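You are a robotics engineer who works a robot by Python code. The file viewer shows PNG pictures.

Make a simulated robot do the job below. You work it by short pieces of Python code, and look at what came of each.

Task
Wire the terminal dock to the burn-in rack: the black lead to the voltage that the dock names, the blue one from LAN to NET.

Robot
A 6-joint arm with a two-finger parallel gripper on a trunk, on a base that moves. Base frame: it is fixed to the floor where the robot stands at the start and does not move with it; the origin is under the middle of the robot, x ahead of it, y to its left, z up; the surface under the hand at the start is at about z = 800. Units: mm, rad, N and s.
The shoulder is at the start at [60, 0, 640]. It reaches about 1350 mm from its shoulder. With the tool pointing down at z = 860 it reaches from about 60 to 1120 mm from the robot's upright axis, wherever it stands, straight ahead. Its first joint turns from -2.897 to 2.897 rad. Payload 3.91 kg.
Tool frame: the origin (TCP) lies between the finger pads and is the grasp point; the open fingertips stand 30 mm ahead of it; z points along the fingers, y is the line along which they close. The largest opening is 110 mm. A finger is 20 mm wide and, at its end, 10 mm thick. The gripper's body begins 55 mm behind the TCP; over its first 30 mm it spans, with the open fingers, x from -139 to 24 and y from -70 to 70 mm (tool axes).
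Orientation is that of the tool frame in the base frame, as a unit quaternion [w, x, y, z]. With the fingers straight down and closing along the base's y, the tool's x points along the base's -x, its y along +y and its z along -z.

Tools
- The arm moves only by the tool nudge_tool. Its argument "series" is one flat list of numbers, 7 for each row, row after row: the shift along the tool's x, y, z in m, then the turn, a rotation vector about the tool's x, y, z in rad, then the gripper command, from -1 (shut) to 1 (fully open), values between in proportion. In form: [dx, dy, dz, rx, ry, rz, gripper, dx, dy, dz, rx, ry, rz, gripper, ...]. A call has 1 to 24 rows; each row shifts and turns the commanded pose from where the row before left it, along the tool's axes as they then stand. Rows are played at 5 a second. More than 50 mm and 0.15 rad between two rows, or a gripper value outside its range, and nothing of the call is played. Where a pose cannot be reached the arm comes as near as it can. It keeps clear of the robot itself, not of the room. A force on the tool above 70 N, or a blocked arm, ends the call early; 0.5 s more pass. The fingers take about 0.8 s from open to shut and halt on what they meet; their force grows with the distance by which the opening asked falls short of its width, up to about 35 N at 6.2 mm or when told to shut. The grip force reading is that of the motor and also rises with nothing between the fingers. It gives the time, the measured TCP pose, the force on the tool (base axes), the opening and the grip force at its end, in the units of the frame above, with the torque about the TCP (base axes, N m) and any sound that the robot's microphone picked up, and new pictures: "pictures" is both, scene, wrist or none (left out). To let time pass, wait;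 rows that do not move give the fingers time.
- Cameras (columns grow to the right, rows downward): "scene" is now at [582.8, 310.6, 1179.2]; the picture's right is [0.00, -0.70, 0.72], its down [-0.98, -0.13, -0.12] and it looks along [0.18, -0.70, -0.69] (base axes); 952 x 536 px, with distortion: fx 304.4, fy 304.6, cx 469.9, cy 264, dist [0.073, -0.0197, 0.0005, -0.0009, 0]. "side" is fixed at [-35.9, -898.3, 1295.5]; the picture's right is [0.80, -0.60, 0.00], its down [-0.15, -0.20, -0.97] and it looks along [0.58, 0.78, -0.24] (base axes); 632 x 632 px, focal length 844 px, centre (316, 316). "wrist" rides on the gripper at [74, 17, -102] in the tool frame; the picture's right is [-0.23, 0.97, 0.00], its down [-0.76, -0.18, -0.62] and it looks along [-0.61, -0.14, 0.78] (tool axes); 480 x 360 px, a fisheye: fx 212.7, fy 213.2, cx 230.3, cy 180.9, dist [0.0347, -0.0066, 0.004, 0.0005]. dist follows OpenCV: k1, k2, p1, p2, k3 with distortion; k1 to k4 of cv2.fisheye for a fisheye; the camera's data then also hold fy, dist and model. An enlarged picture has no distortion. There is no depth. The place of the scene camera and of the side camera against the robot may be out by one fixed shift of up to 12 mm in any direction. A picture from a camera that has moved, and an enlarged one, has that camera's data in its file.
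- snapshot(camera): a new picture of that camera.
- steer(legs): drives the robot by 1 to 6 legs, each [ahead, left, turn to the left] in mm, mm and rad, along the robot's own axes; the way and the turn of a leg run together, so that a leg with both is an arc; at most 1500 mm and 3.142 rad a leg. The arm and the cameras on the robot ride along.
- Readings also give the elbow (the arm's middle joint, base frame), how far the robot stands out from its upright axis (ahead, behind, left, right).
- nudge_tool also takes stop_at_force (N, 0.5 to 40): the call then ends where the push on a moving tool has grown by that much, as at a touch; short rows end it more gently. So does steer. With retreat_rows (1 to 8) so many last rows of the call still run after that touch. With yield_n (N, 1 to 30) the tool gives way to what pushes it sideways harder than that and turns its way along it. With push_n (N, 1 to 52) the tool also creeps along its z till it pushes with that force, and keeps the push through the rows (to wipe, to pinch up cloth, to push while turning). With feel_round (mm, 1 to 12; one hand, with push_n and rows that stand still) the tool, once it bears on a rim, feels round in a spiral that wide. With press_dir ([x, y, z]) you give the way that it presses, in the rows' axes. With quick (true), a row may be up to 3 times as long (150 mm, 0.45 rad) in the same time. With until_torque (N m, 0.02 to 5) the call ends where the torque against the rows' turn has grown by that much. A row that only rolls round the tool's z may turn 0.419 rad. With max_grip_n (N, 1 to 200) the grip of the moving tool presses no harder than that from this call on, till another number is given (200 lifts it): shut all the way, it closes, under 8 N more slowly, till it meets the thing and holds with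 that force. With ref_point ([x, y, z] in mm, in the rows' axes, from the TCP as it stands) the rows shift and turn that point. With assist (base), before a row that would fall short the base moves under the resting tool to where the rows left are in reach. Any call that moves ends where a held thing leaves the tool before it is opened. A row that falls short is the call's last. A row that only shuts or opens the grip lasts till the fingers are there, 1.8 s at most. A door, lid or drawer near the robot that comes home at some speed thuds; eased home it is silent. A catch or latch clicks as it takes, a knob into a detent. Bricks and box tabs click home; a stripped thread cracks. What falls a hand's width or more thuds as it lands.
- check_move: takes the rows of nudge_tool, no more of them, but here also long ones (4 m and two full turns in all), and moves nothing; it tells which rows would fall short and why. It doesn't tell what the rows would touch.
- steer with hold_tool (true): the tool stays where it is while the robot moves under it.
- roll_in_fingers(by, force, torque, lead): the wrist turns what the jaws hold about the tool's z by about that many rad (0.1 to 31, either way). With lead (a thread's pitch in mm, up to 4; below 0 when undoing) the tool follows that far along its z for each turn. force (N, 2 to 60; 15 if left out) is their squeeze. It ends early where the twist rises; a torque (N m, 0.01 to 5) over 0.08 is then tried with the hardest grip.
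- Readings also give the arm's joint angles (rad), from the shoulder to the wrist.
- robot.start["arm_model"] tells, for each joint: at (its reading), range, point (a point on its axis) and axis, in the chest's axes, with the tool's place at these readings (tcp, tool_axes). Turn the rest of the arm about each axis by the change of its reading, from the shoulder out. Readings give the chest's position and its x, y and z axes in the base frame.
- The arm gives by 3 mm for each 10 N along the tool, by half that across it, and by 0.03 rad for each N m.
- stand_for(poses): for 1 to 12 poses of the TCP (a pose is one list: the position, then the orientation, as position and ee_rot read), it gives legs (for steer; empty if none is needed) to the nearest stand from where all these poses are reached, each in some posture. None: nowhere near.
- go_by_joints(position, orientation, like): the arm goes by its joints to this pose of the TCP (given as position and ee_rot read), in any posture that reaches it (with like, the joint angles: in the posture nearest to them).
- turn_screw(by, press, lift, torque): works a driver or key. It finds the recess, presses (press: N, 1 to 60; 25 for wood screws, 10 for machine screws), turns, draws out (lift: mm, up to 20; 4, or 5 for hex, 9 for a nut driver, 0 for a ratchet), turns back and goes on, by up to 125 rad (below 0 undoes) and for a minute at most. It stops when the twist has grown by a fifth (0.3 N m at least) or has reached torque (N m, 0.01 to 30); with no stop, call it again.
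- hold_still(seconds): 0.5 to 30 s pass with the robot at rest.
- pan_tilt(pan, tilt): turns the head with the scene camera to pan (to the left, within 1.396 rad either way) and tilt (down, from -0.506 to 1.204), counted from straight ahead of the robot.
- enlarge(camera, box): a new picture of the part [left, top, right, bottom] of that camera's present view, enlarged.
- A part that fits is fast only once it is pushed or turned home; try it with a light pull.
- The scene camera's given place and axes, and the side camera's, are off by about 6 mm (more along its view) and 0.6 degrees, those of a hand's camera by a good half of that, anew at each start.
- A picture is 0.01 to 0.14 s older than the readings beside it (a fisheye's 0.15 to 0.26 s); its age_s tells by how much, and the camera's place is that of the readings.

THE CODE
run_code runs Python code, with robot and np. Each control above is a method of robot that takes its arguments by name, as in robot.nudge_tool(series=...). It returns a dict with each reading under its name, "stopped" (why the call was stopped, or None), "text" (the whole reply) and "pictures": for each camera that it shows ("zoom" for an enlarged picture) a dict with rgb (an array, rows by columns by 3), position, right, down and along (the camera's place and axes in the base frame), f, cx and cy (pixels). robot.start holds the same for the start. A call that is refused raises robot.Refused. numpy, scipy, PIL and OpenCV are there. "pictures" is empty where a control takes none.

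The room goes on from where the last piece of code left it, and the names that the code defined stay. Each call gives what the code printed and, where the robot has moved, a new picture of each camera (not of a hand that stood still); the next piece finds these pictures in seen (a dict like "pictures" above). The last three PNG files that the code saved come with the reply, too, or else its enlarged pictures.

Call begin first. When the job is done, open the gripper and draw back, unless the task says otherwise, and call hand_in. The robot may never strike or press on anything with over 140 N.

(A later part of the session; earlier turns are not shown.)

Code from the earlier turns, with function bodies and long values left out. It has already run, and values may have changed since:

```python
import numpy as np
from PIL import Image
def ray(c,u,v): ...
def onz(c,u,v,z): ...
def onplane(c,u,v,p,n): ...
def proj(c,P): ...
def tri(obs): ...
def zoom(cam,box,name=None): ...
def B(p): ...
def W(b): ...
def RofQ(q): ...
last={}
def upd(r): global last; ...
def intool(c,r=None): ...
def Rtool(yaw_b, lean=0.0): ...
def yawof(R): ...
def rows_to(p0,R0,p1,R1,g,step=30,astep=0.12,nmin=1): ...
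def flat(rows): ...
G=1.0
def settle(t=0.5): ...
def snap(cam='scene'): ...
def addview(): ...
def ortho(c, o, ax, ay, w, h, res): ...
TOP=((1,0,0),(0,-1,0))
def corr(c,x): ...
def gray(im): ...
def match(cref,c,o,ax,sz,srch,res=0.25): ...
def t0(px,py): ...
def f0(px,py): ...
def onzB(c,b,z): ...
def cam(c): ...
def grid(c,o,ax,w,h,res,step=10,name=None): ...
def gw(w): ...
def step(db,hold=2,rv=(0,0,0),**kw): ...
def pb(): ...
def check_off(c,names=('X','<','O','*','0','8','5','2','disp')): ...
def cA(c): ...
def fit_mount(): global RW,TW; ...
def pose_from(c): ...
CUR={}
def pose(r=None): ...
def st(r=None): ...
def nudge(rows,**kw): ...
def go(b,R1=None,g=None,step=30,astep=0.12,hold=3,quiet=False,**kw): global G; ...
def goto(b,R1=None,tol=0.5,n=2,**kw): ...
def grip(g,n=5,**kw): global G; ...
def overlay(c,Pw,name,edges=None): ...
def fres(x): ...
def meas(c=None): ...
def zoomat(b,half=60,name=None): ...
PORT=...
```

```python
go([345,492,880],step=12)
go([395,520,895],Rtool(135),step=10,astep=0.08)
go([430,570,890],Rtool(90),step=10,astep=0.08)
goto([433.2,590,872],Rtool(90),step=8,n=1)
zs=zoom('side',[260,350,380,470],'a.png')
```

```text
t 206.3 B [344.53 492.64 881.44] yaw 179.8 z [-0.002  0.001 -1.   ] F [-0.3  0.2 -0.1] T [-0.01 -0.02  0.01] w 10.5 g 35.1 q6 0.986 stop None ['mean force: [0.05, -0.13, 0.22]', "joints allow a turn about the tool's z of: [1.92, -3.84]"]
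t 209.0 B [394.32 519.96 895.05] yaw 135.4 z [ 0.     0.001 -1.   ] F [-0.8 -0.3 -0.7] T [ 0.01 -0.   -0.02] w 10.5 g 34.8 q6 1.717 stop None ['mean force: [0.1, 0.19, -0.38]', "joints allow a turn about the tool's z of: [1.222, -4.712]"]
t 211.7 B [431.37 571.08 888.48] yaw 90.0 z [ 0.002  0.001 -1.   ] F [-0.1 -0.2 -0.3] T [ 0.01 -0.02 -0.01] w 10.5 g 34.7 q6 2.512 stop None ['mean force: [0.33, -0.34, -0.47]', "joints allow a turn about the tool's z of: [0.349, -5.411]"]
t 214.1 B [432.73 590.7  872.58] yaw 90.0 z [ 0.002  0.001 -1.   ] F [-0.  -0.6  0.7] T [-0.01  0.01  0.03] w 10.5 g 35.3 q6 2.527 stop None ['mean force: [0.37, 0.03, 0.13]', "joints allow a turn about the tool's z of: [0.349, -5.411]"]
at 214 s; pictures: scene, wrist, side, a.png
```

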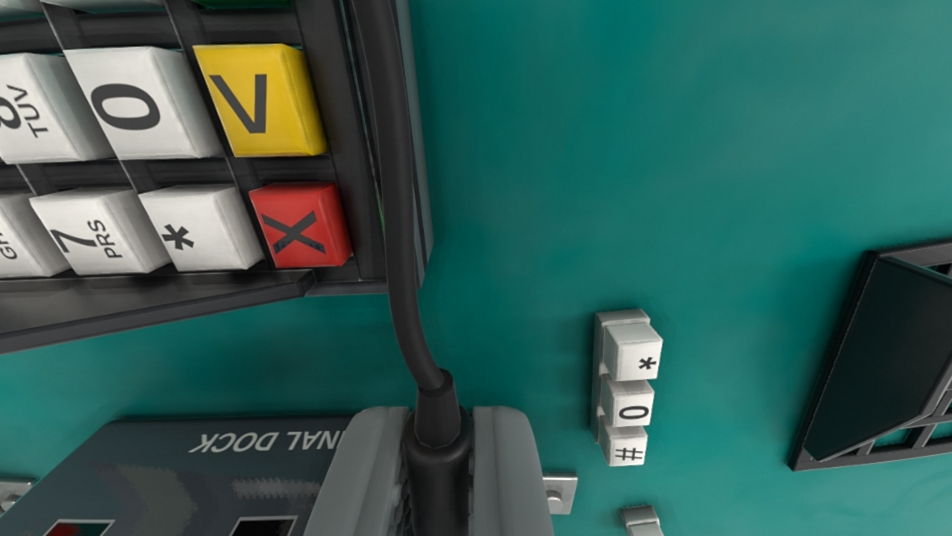

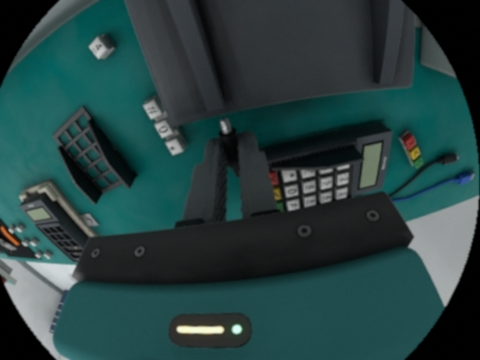

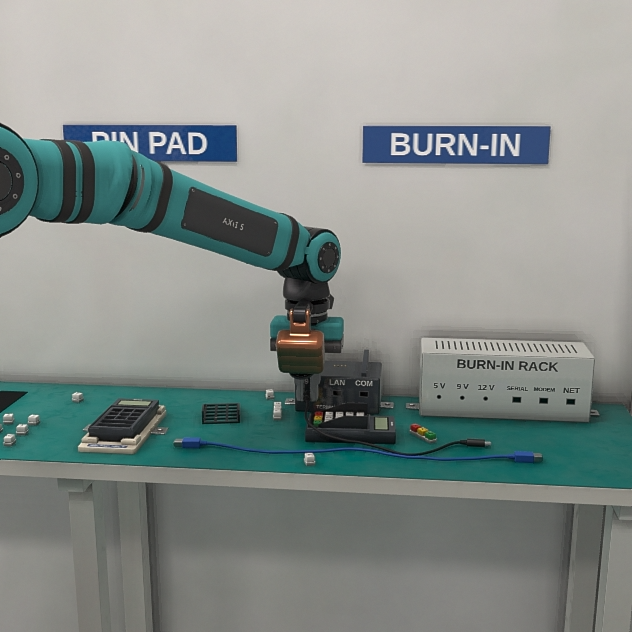

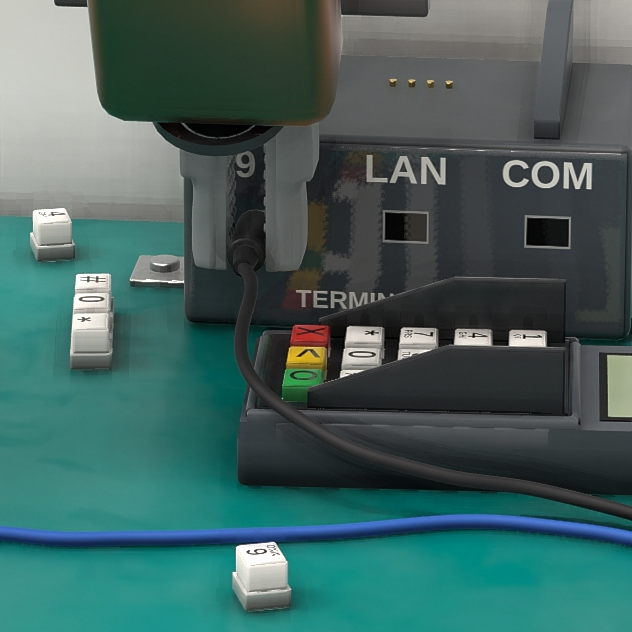

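```python
import re
def mf(r=None):
    r=r or last
    return B(r['mean force']) if 'mean force' in r else B(r['wrist_force'])
def rel(db,n=1,hold=3,rv=(0,0,0),show=True,**kw):
    p,R=pose()
    rows=[list(R.T@W(db)/1000/n)+list(R.T@W(rv)/n)+[G]]*n+[[0]*6+[G]]*hold
    r=nudge(rows,**kw)
    if show: tipst()
    return r
TIPT=np.array([25.5,0,25.0]); TGT=PORT['d9']
def tip():
    p,R=pose(); return B(p+R@TIPT)
def tipst():
    r=last
    ex=[l for l in r['text'].split('\n') if not l.startswith(('time','position','ee_rot','wrist_force','ft_torque','width','grip_force','joint','elbow','robot x','stands','chest','head pan','mean force'))]
    print('tip-port',(tip()-TGT).round(2),'F',mf().round(1),'T',B(r['ft_torque']).round(2),'w',r['width'],'yaw %.1f'%yawof(pose()[1]),'z',B(pose()[1][:,2])[:2],ex)
def tipto(d,tol=0.35,n=4,**kw):
    for i in range(n):
        e=TGT+np.array(d)-tip()
        if np.abs(e[[0,2]]).max()<tol and abs(e[1])<0.8: break
        r=rel(e,n=int(np.ceil(np.linalg.norm(e)/3)),**kw)
        if r['stopped']: break
tipto([0,-2.5,0],stop_at_force=5)
for i in range(3):
    e=TGT-tip()
    r=rel([e[0]*0.5,2,e[2]*0.5],n=2,stop_at_force=8)
    if r['stopped']: break
```

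```text
tip-port [-0.17 -3.27  0.46] F [-0.2  0.2 -0.3] T [-0.04 -0.01  0.03] w 10.5 yaw 90.0 z [0.002 0.001] []
tip-port [ 0.07 -2.36  0.06] F [-0. -0. -0.] T [-0.02  0.02 -0.02] w 10.5 yaw 90.0 z [0.002 0.001] []
tip-port [-0.81  0.5   0.06] F [ 0.3  0.3 -0.1] T [-0.01 -0.02 -0.02] w 10.5 yaw 90.0 z [0.002 0.001] []
tip-port [ 0.03  1.93 -0.11] F [ 1.4 -1.3  0.8] T [-0.05 -0.05 -0.03] w 10.5 yaw 90.0 z [0.003 0.   ] []
tip-port [ 0.01  3.02 -0.09] F [ 2.3 -3.2  1. ] T [-0.04 -0.03 -0.03] w 10.5 yaw 89.9 z [ 0.004 -0.001] []
at 220 s; pictures: scene, wrist, side
```

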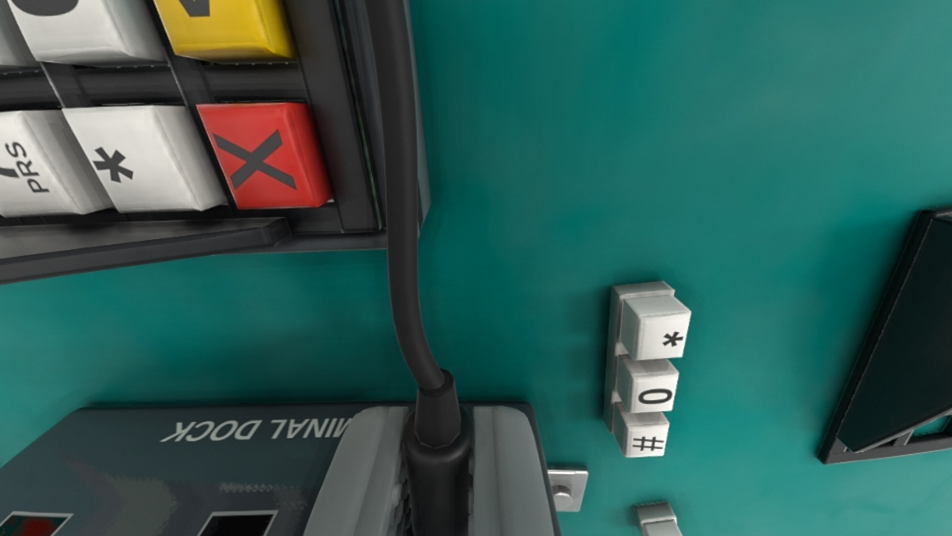

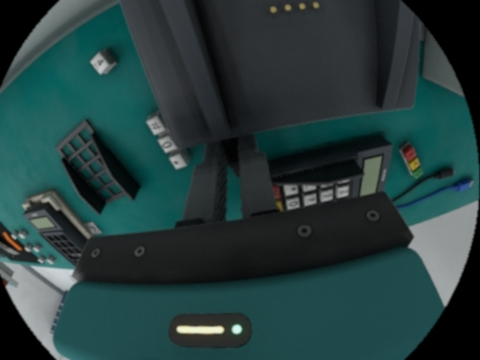

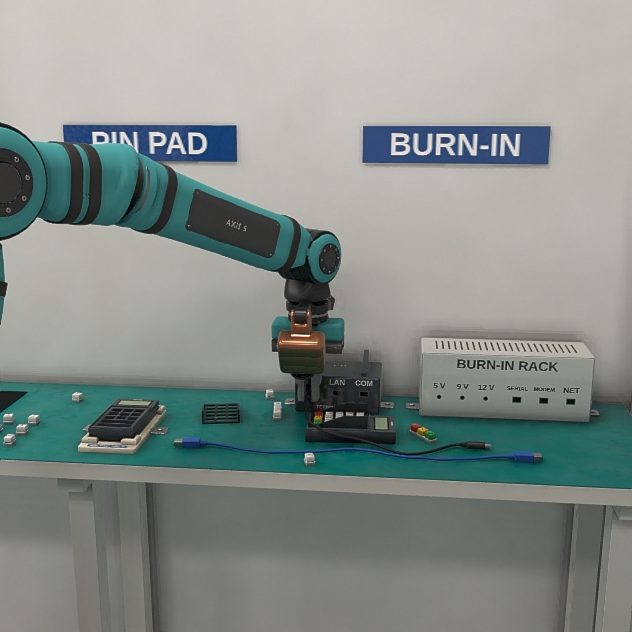

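```python
def feed(n,dv=1.5,fmax=20,depth=99):
    for i in range(n):
        f=mf()
        r=rel([np.clip(f[0]*0.1,-.5,.5),dv,np.clip(f[2]*0.18,-.6,.6)],n=2,stop_at_force=15)
        if r['stopped'] or -mf()[1]>fmax or (tip()-TGT)[1]>depth: break
feed(7,fmax=15)
```

```text
tip-port [ 0.07  4.61 -0.09] F [ 0.6 -6.  -1. ] T [-0.18 -0.04 -0.02] w 10.5 yaw 89.9 z [ 0.002 -0.004] []
tip-port [ 0.06  5.94 -0.04] F [-1.6 -9.6 -2.4] T [-0.32  0.05  0.04] w 10.5 yaw 89.7 z [-0.003 -0.012] []
tip-port [ 0.11  6.22 -0.05] F [ -0.3 -11.5  -0.4] T [-0.3  -0.02 -0.03] w 10.5 yaw 89.5 z [-0.002 -0.011] []
tip-port [ 0.13  9.06 -0.11] F [-0.1 -9.2 -0.4] T [-0.2   0.02  0.  ] w 10.5 yaw 89.6 z [-0.002 -0.009] ['heard: snap']
tip-port [ 0.11 10.39 -0.1 ] F [-1.4 -9.3  1.5] T [-0.21  0.06  0.05] w 10.5 yaw 89.6 z [-0.002 -0.008] []
tip-port [ 0.12 10.38 -0.18] F [ -0.5 -15.3   2.2] T [-0.33 -0.03  0.07] w 10.5 yaw 89.6 z [-0.002 -0.012] []
at 228 s; pictures: scene, wrist, side
```

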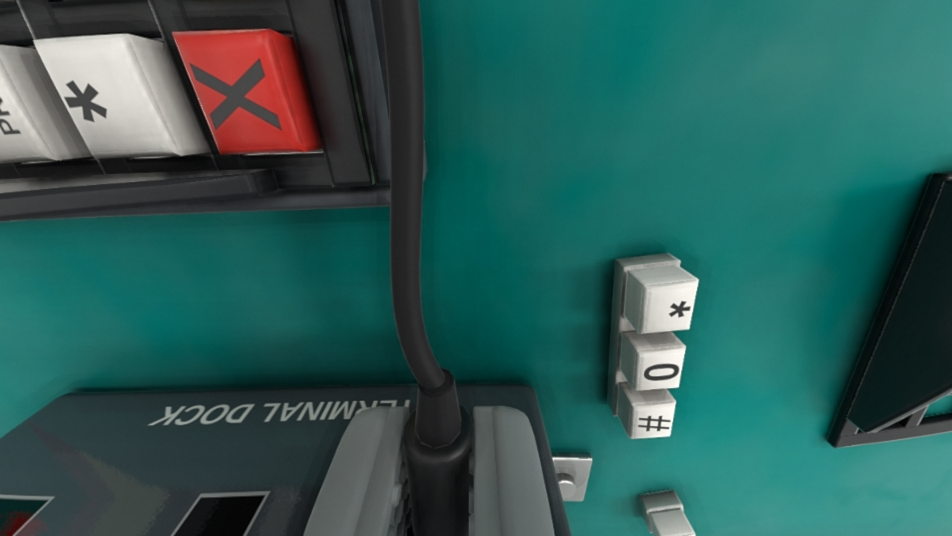

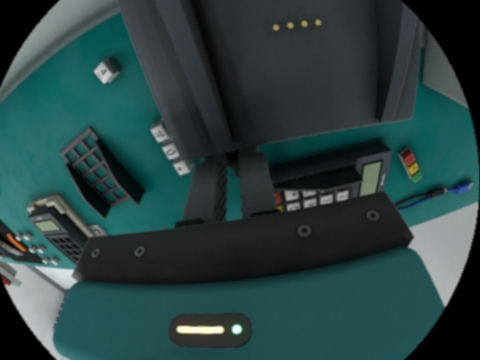

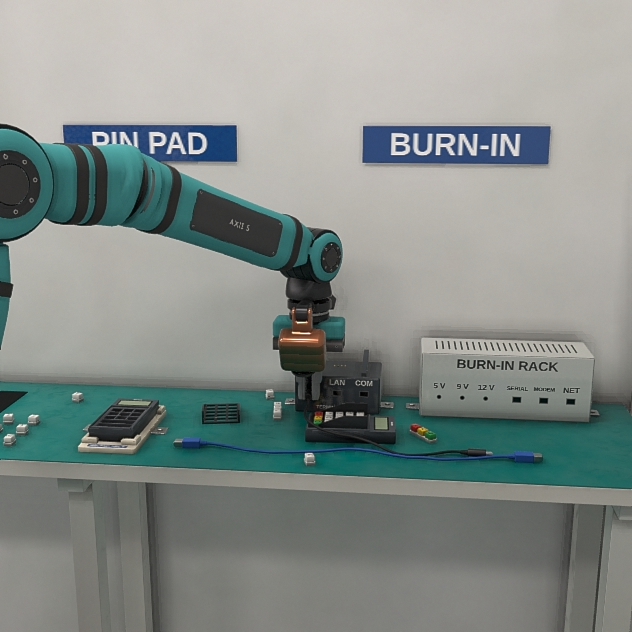

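```python
def ease(target=0.0,n=6):
    for i in range(n):
        f=mf(); df=f-np.array([0,target,0])
        if np.abs(df).max()<1.2: break
        rel([np.clip(df[0]*0.1,-.5,.5),np.clip(df[1]*0.15,-1.5,1.5),np.clip(df[2]*0.2,-.6,.6)],n=2)
ease(0)
ease(2.5,n=3)
ease(0,n=3)
```

```text
tip-port [ 0.11 10.39 -0.15] F [  1.1 -13.7   1.8] T [-0.35 -0.05  0.  ] w 10.5 yaw 89.6 z [-0.001 -0.011] []
tip-port [ 0.13 10.45 -0.08] F [ 2.4 -6.1  1.1] T [-0.13 -0.07  0.02] w 10.5 yaw 89.6 z [ 0.001 -0.005] []
tip-port [ 0.06 10.41 -0.1 ] F [ 2.9 -1.1 -0.5] T [-0.03 -0.04  0.  ] w 10.5 yaw 89.5 z [ 0.002 -0.003] []
tip-port [ 0.02 10.42 -0.04] F [ 3.6  2.7 -0.9] T [ 0.06 -0.11 -0.05] w 10.5 yaw 89.5 z [ 0.002 -0.   ] []
tip-port [ 0.02 10.41 -0.04] F [ 0.5  2.9 -1.4] T [ 0.07 -0.    0.03] w 10.5 yaw 89.6 z [-0. -0.] []
tip-port [ 0.08 10.36 -0.01] F [ 0.1  3.6 -1.1] T [0.08 0.05 0.02] w 10.5 yaw 89.6 z [-0.  0.] []
tip-port [ 0.15 10.41 -0.04] F [-4.  -0.9  0.9] T [0.02 0.14 0.08] w 10.5 yaw 89.7 z [-0.004 -0.001] []
tip-port [ 0.09 10.42 -0.07] F [-2.5 -1.4 -1. ] T [-0.03  0.09  0.06] w 10.5 yaw 89.7 z [-0.003 -0.003] []
tip-port [ 0.16 10.39 -0.11] F [-1.9 -2.6 -0.2] T [-0.1   0.04  0.02] w 10.5 yaw 89.6 z [-0.002 -0.003] []
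at 238 s; pictures: scene, wrist, side
```

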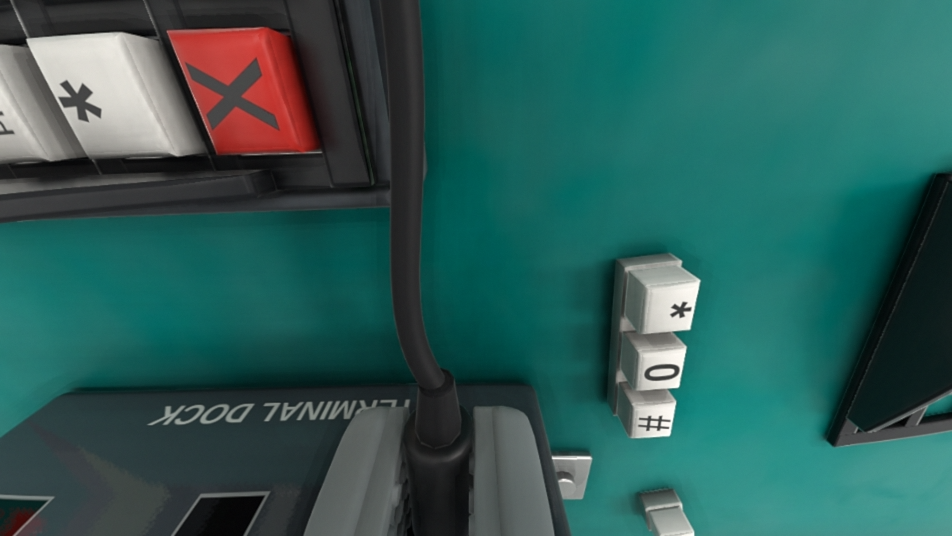

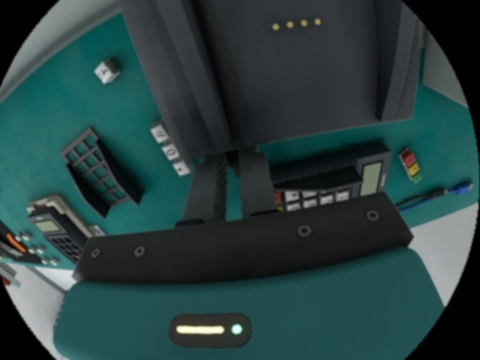

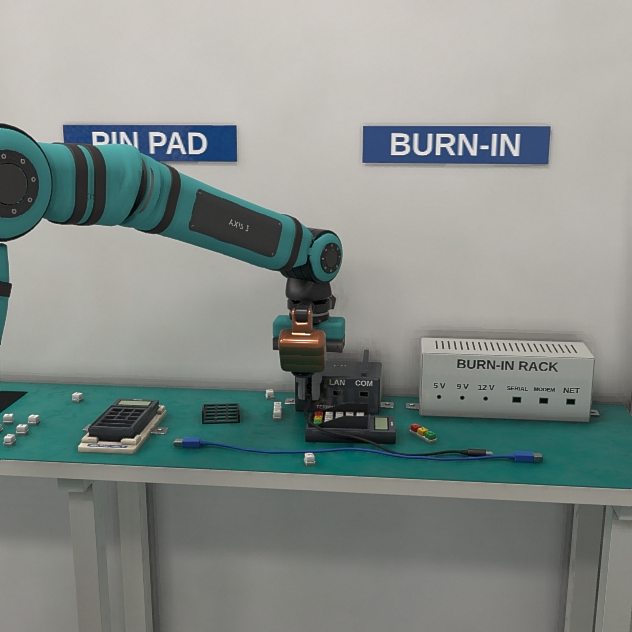

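```python
grip(gw(24),n=5)
p=pb()
go([p[0],p[1]-3,905],step=6,stop_at_force=5)
goto([433,590,935],Rtool(90),n=0)
c1=zoomat([433,605,843],70,'a.png')
goto([600,545,990],Rtool(90),n=0)
grid(CUR['c'],[600,530,812],TOP,1300,640,0.35,step=20,name='b.png')
```

```text
t 239.6 B [432.97 609.93 868.43] yaw 89.6 z [-0.002 -0.003 -1.   ] F [ 0.1  0.1 -0.2] T [ 0.02 -0.02 -0.02] w 24.6 g 0.1 q6 2.55 stop None ['mean force: [-0.36, -0.1, 0.11]', "joints allow a turn about the tool's z of: [0.349, -5.411]"]
t 241.8 B [432.78 608.38 904.53] yaw 89.6 z [-0.002 -0.003 -1.   ] F [-0.3  0.6 -0.1] T [-0.01  0.   -0.01] w 24.6 g 0.0 q6 2.548 stop None ['mean force: [-0.24, 0.05, -0.09]', "joints allow a turn about the tool's z of: [0.349, -5.411]"]
t 242.9 B [433.24 589.26 933.96] yaw 90.1 z [-0.003  0.004 -1.   ] F [-0.5  0.5  0.4] T [-0.02 -0.02  0.02] w 24.6 g 0.1 q6 2.52 stop None ['mean force: [0.04, -0.23, -0.03]', "joints allow a turn about the tool's z of: [0.349, -5.411]"]
t 245.2 B [600.28 544.28 992.33] yaw 90.1 z [ 0.002  0.004 -1.   ] F [0.4 0.1 0.3] T [ 0.02  0.01 -0.01] w 24.6 g 0.0 q6 2.302 stop None ['mean force: [0.2, -0.58, 0.58]', "joints allow a turn about the tool's z of: [0.698, -5.236]"]
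at 245 s; pictures: scene, wrist, side, a.png, b.png
```

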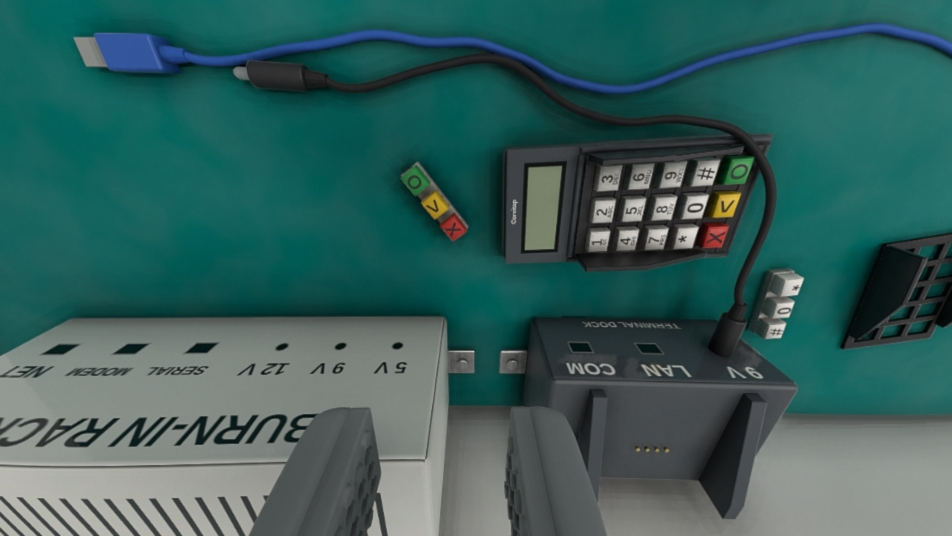

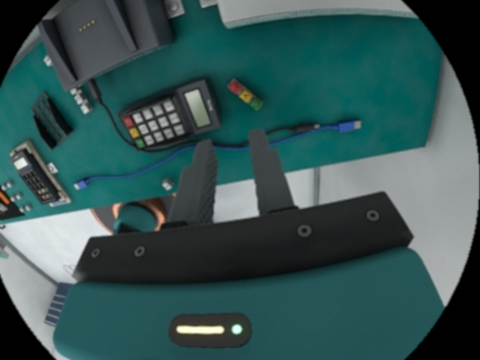

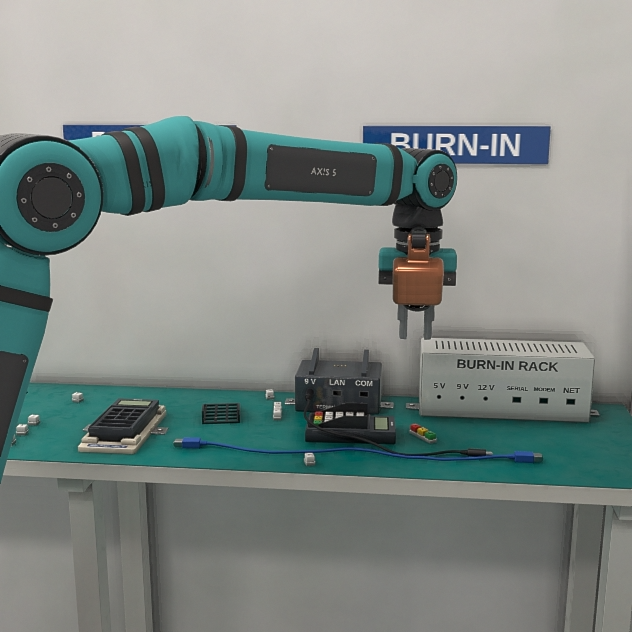

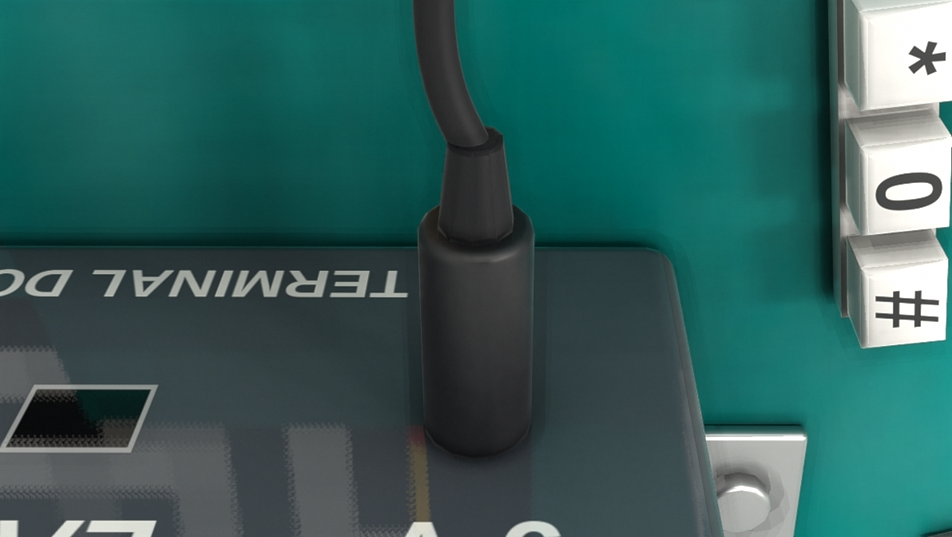

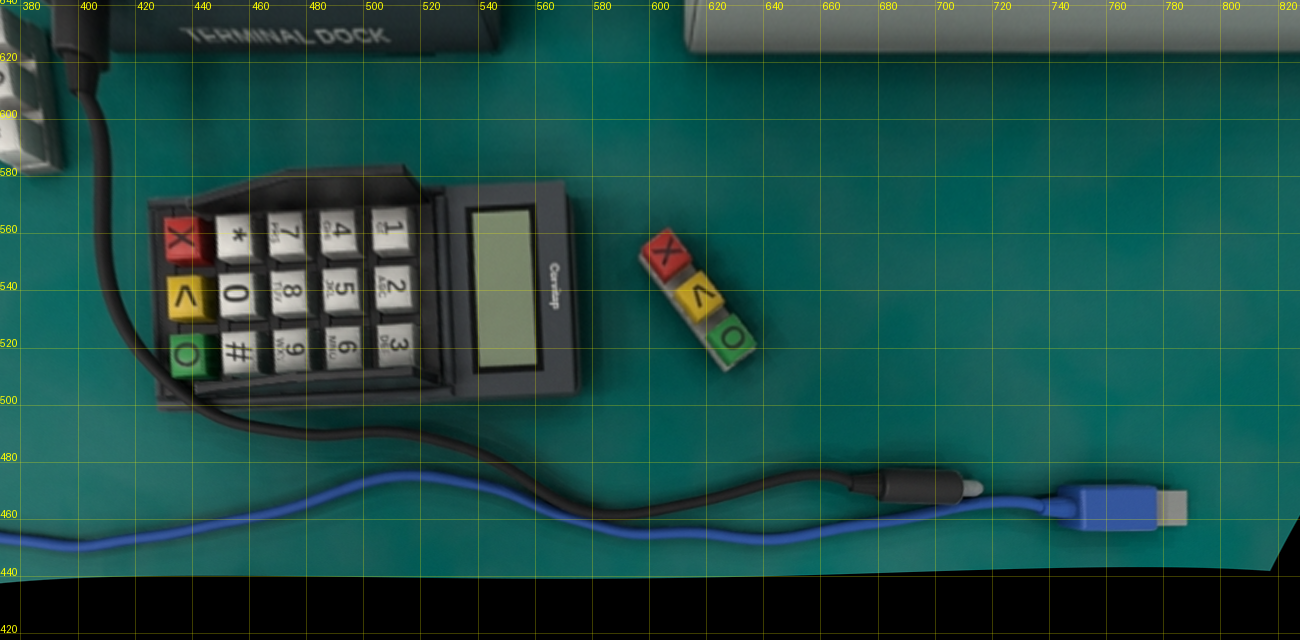

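```python
go([680,490,960],Rtool(180),g=gw(16),quiet=True)
goto([655,471,890],Rtool(180),n=1)
ca=zoomat([700,468,814],90)
goto([690,471,875],Rtool(180),n=1)
cb=zoomat([700,468,814],90)
Image.fromarray(np.vstack([np.array(grid(c,[700,469,813.8],TOP,1200,440,0.07,step=2)) for c in (ca,cb)])).save('a.png')
```

```text
t 251.5 B [653.43 471.12 890.44] yaw 180.0 z [-0.004  0.001 -1.   ] F [-0.6  0.   0.6] T [0.03 0.03 0.02] w 16.3 g 0.0 q6 0.613 stop None ['mean force: [0.0, 0.03, 0.09]', "joints allow a turn about the tool's z of: [2.269, -3.491]"]
t 253.5 B [690.44 471.28 874.37] yaw 180.0 z [ 0.002  0.    -1.   ] F [-0.3  0.5  0.3] T [-0.01  0.01 -0.03] w 16.3 g 0.1 q6 0.588 stop None ['mean force: [0.02, -0.26, 0.12]', "joints allow a turn about the tool's z of: [2.269, -3.491]"]
at 254 s; pictures: scene, wrist, side, a.png
```

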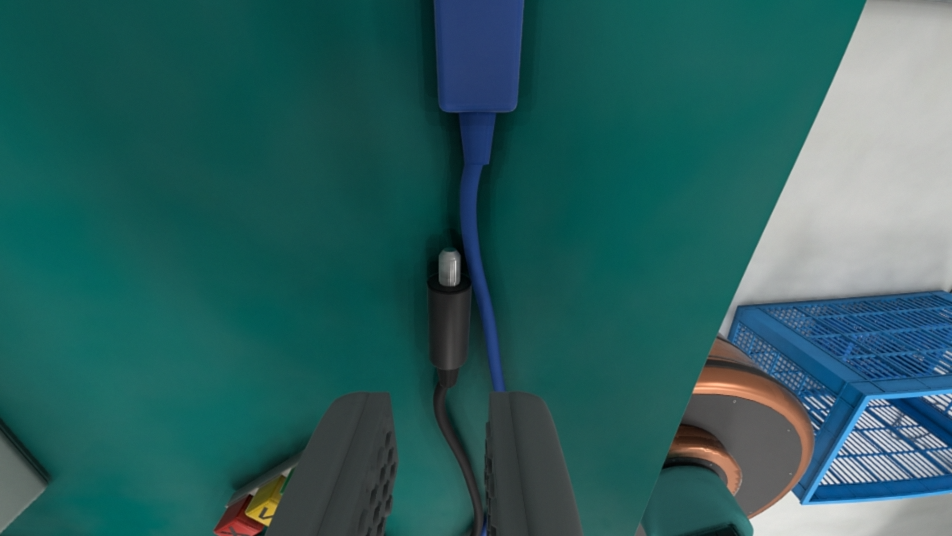

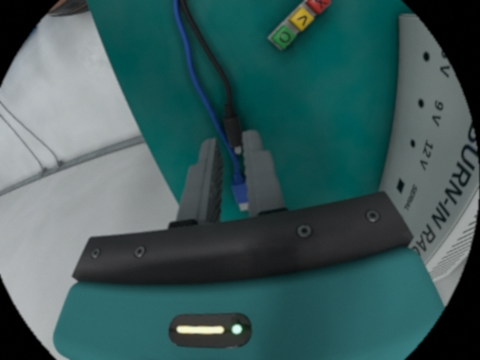

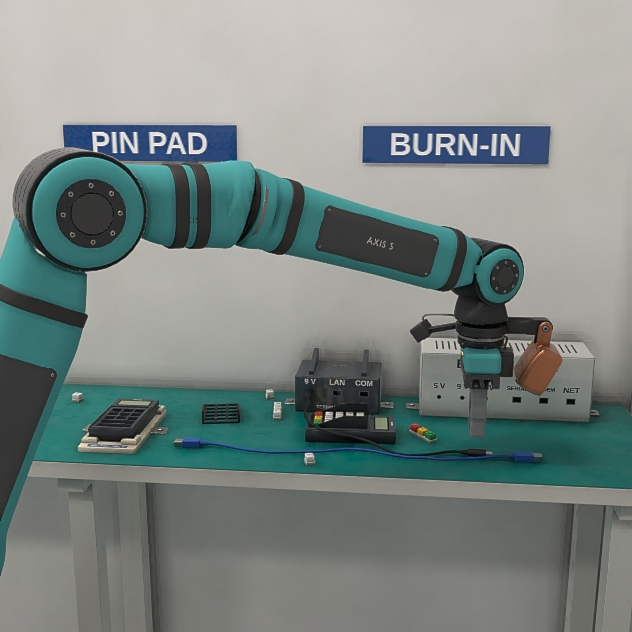

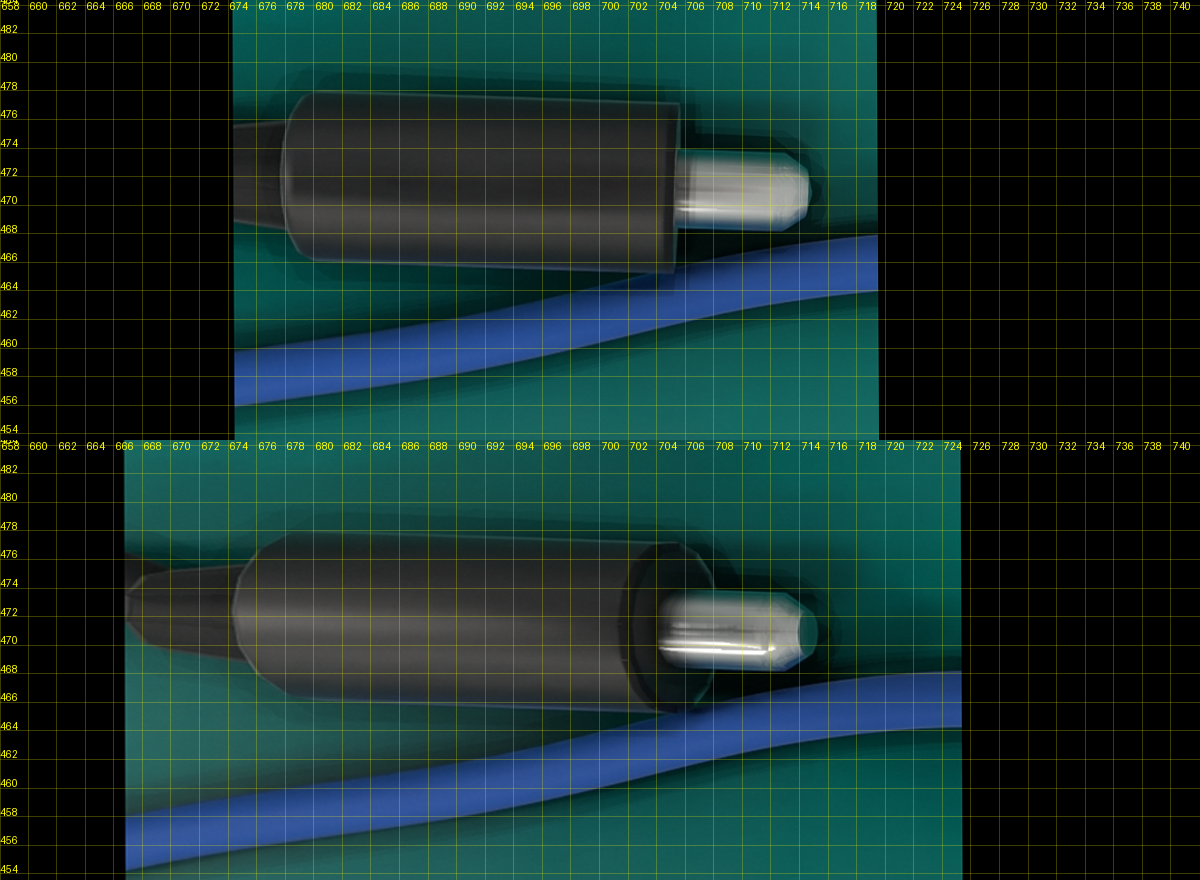

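```python
Rg=Rtool(178.1)
goto([689.5,471.7,852],Rg,n=2)
r=go([689.5,471.7,841.8],Rg,step=2,stop_at_force=3)
r=grip(-1,n=6,max_grip_n=200)
p=pb()
go([689.5,474,p[2]+3],Rg,step=2,quiet=True)
go([689.5,486,p[2]+2],Rtool(180),step=3,astep=0.02,quiet=True)
go([689.5,486,p[2]],Rtool(180),step=2)
zs=zoom('side',[430,400,530,500],'a.png')
```

```text
t 256.3 B [689.54 472.19 852.48] yaw 178.2 z [ 0.001 -0.    -1.   ] F [ 0.4 -0.3  0.5] T [0. 0. 0.] w 16.3 g 0.1 q6 0.62 stop None ['mean force: [0.26, -0.14, 0.01]', "joints allow a turn about the tool's z of: [2.269, -3.491]"]
t 258.3 B [689.53 471.91 843.28] yaw 178.2 z [ 0.001 -0.    -1.   ] F [-0.9  0.5  0.6] T [ 0.01  0.04 -0.03] w 16.3 g 0.1 q6 0.62 stop None ['mean force: [0.15, -0.08, -0.18]', "joints allow a turn about the tool's z of: [2.269, -3.491]"]
t 259.9 B [690.5  472.36 843.66] yaw 177.8 z [-0.007 -0.001 -1.   ] F [ 0.6 -0.1  0. ] T [-0.01  0.01  0.01] w 10.5 g 35.3 q6 0.623 stop None ['mean force: [-0.27, 0.03, 0.25]', "joints allow a turn about the tool's z of: [2.269, -3.491]"]
t 263.9 B [689.18 486.19 843.19] yaw 179.8 z [ 0.002  0.002 -1.   ] F [-0.2 -0.3  0.1] T [-0.01  0.01  0.  ] w 10.5 g 35.5 q6 0.606 stop None ['mean force: [-0.1, 0.02, 0.11]', "joints allow a turn about the tool's z of: [2.269, -3.491]"]
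at 264 s; pictures: scene, wrist, side, a.png
```

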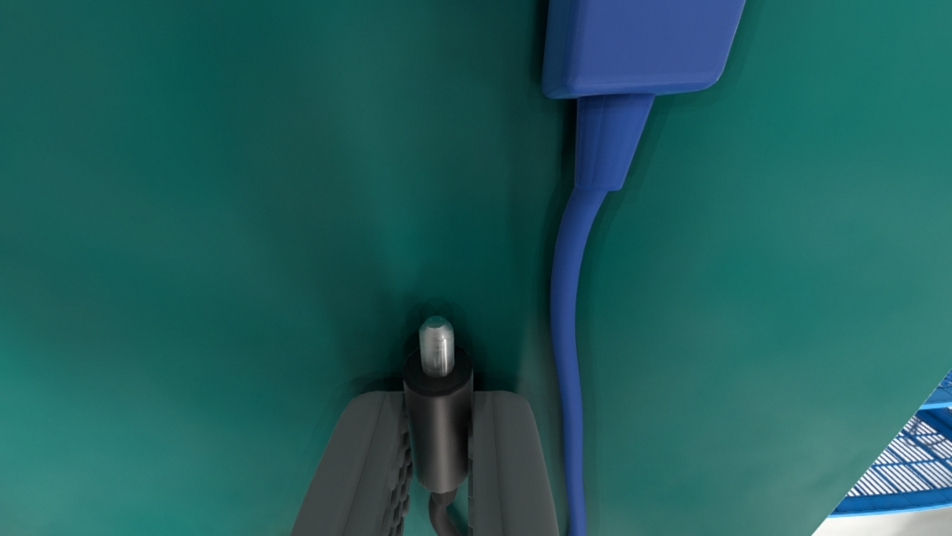

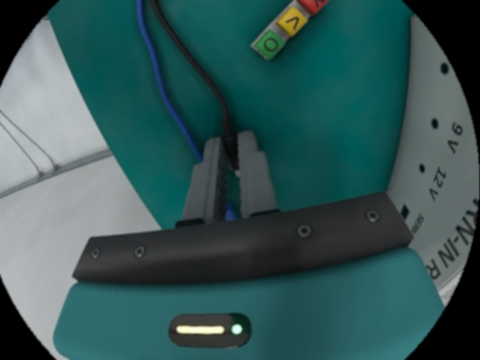

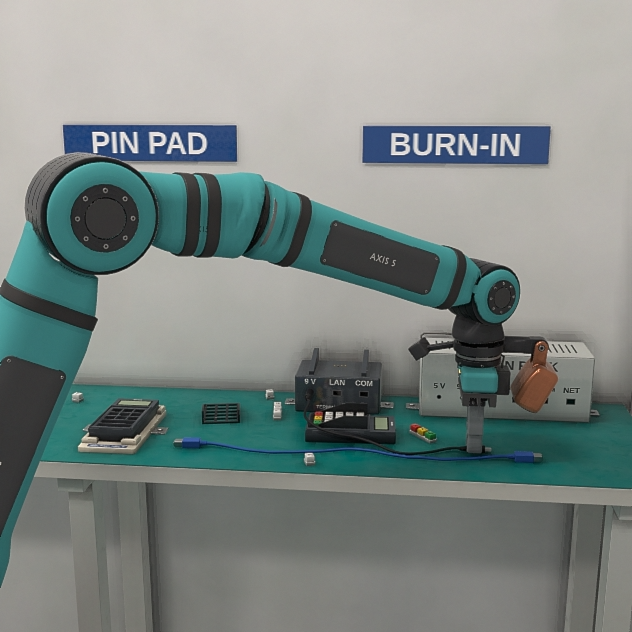

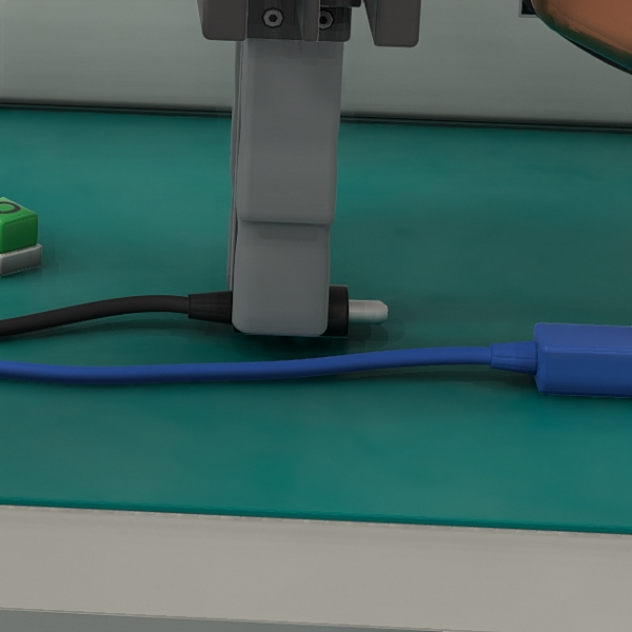

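```python
grip(gw(14.5),n=4)
r=go([688.3,486.2,839],Rtool(180),step=1.5,stop_at_force=4)
if pb()[2]>839.8 and not r['stopped']: r=go([688.3,486.2,839],Rtool(180),step=1,stop_at_force=4)
r=grip(-1,n=6)
gp=pose(); cg=zoomat([705,486,814],70,'b.png')
grid(cg,[703,486,813.8],TOP,900,440,0.05,step=2,name='a.png')
zs=zoom('side',[430,400,530,500],'c.png')
```

```text
t 265.1 B [689.1  486.53 842.76] yaw 179.8 z [ 0.001  0.002 -1.   ] F [-1.2 -0.7 -0.5] T [ 0.01 -0.   -0.03] w 14.4 g 0.1 q6 0.606 stop None ['mean force: [-0.16, 0.0, 0.03]', "joints allow a turn about the tool's z of: [2.269, -3.491]"]
t 266.5 B [689.01 486.08 839.81] yaw -179.7 z [ 0.     0.002 -1.   ] F [ 0.  -0.8  0.1] T [0.02 0.04 0.  ] w 14.4 g 0.1 q6 0.597 stop None ['mean force: [0.16, -0.01, -0.15]', "joints allow a turn about the tool's z of: [2.269, -3.491]"]
t 267.7 B [687.86 486.58 838.28] yaw 179.8 z [-0.001 -0.007 -1.   ] F [ 0.7 -0.  -0.1] T [-0.02 -0.03  0.01] w 14.4 g 0.1 q6 0.611 stop None ['mean force: [-0.3, 0.14, -0.27]', "joints allow a turn about the tool's z of: [2.269, -3.491]"]
t 269.3 B [687.78 486.92 837.94] yaw 179.8 z [-0.002 -0.008 -1.   ] F [-0.9 -0.3  0.5] T [-0.02  0.04 -0.01] w 10.4 g 35.5 q6 0.611 stop None ['mean force: [-0.02, -0.07, -0.04]', "joints allow a turn about the tool's z of: [2.269, -3.491]"]
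at 269 s; pictures: scene, wrist, side, b.png, a.png, c.png
```

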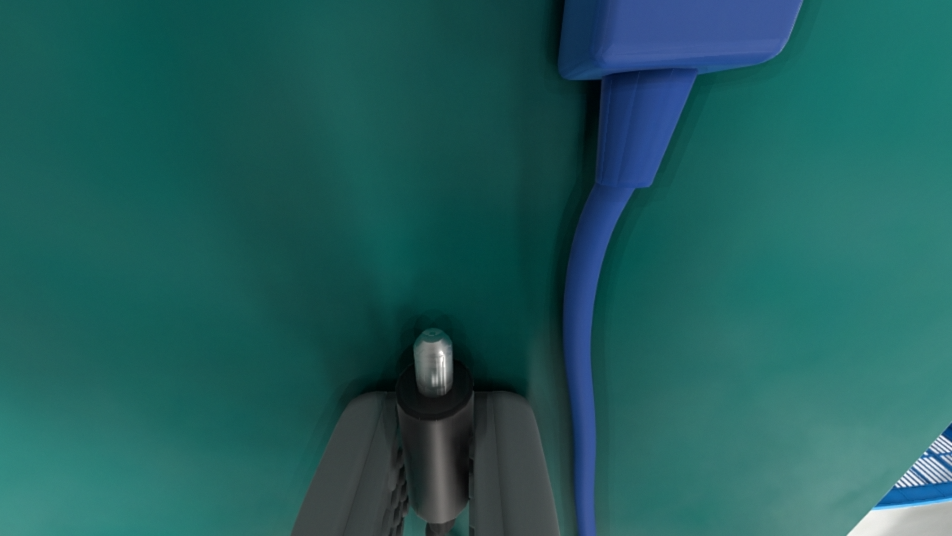

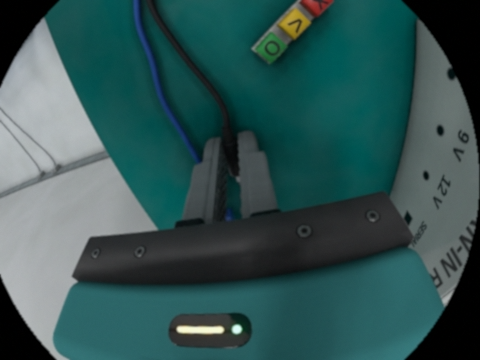

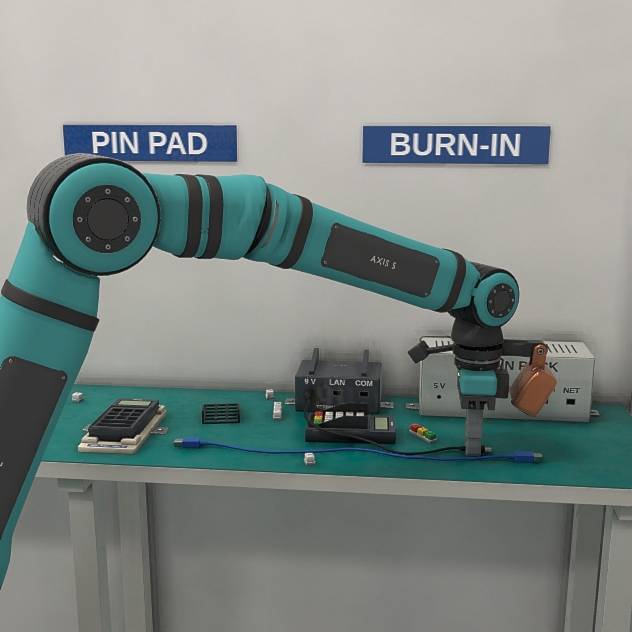

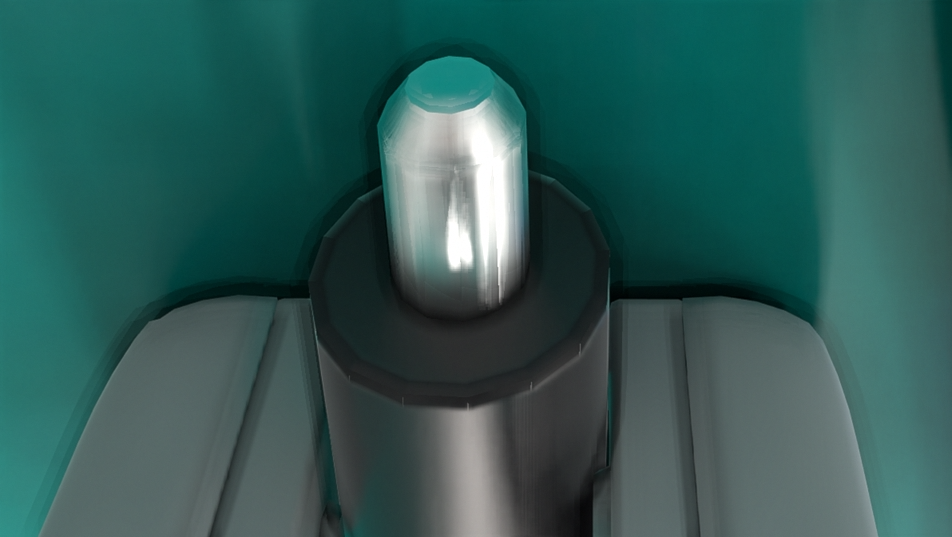

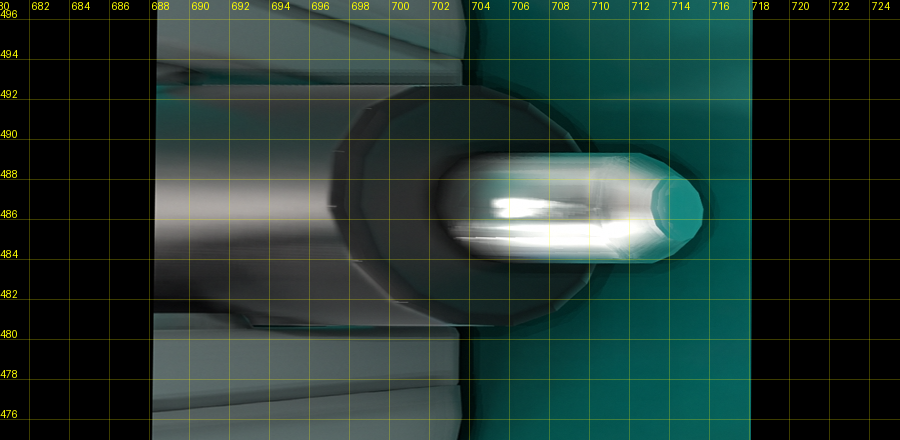

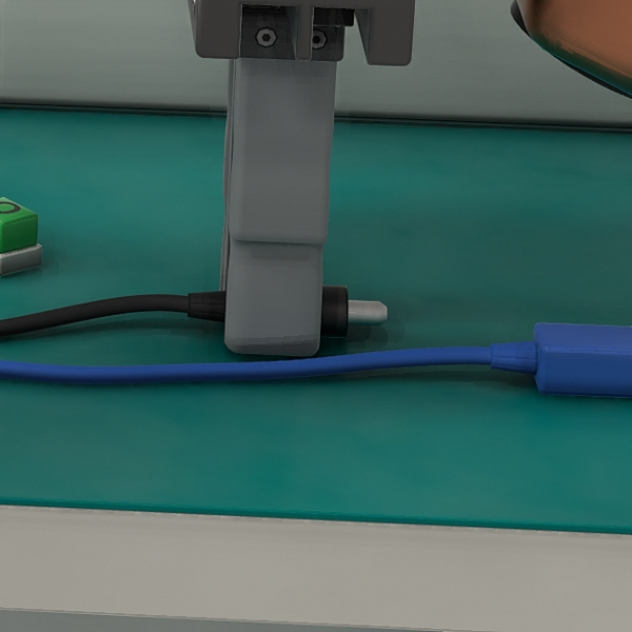

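```python
p,R=pose(); TIPT=R.T@(W([714.4,486.5,813.9])-p); print(TIPT); TGT=PORT['r9']
go([686,487,880],Rtool(180),step=10)
go([675,487,930],Rtool(180),step=10)
cg2=zoomat(tip(),70,'b.png')
print(proj(cg2,W(tip())))
MOUNT_A=(TW.copy(),RW.copy())
def head(pan,tilt):
    global TW,RW
    settle(0.5); c0=snap(); p,R=pose_from(c0)
    r=upd(robot.pan_tilt(pan=pan,tilt=tilt)); print(r['text'].split('head pan')[-1], r['stands out'])
    settle(0.6); c1=snap()
    RW=R.T@cA(c1); TW=R.T@(c1['position']-p); print(TW); meas(c1); st()
head(0.7,0.35)
head(1.39,0.5)
zs=zoom('side',[380,230,600,450],'a.png')
```

```text
[-26.67   -0.164  23.985]
t 271.1 B [685.23 486.   880.24] yaw 179.8 z [-0.004  0.001 -1.   ] F [-0.5  0.1 -0.3] T [0.   0.06 0.01] w 10.4 g 35.6 q6 0.607 stop None ['mean force: [0.1, -0.13, -0.03]', "joints allow a turn about the tool's z of: [2.269, -3.491]"]
t 273.0 B [675.69 487.07 930.4 ] yaw -179.7 z [ 0.004 -0.    -1.   ] F [-1.   0.5 -0.6] T [ 0.04  0.01 -0.03] w 10.4 g 35.1 q6 0.609 stop None ['mean force: [-0.35, 0.45, 0.13]', "joints allow a turn about the tool's z of: [2.269, -3.491]"]
[[476.547 271.303]]
, tilt: [0.7, 0.349] [951.0, 305.0, 305.0, 305.0]
[-71.478  70.791 -45.855]
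t 275.6 B [675.69 487.07 930.39] yaw -179.7 z [ 0.004 -0.    -1.   ] F [-0.3  0.6  0.3] T [ 0.01 -0.04 -0.02] w 10.4 g 35.0 q6 0.609 stop None ['mean force: [-0.04, 0.44, -0.02]']
, tilt: [1.389, 0.501] [950.0, 305.0, 305.0, 305.0]
[ -55.22   104.936 -110.72 ]
t 278.2 B [675.69 487.08 930.49] yaw -179.7 z [ 0.004 -0.    -1.   ] F [ 1.2  0.  -0.2] T [-0.02 -0.01  0.02] w 10.4 g 35.2 q6 0.609 stop None ['mean force: [-0.28, -0.13, -0.13]']
at 278 s; pictures: scene, wrist, side, b.png, a.png
```

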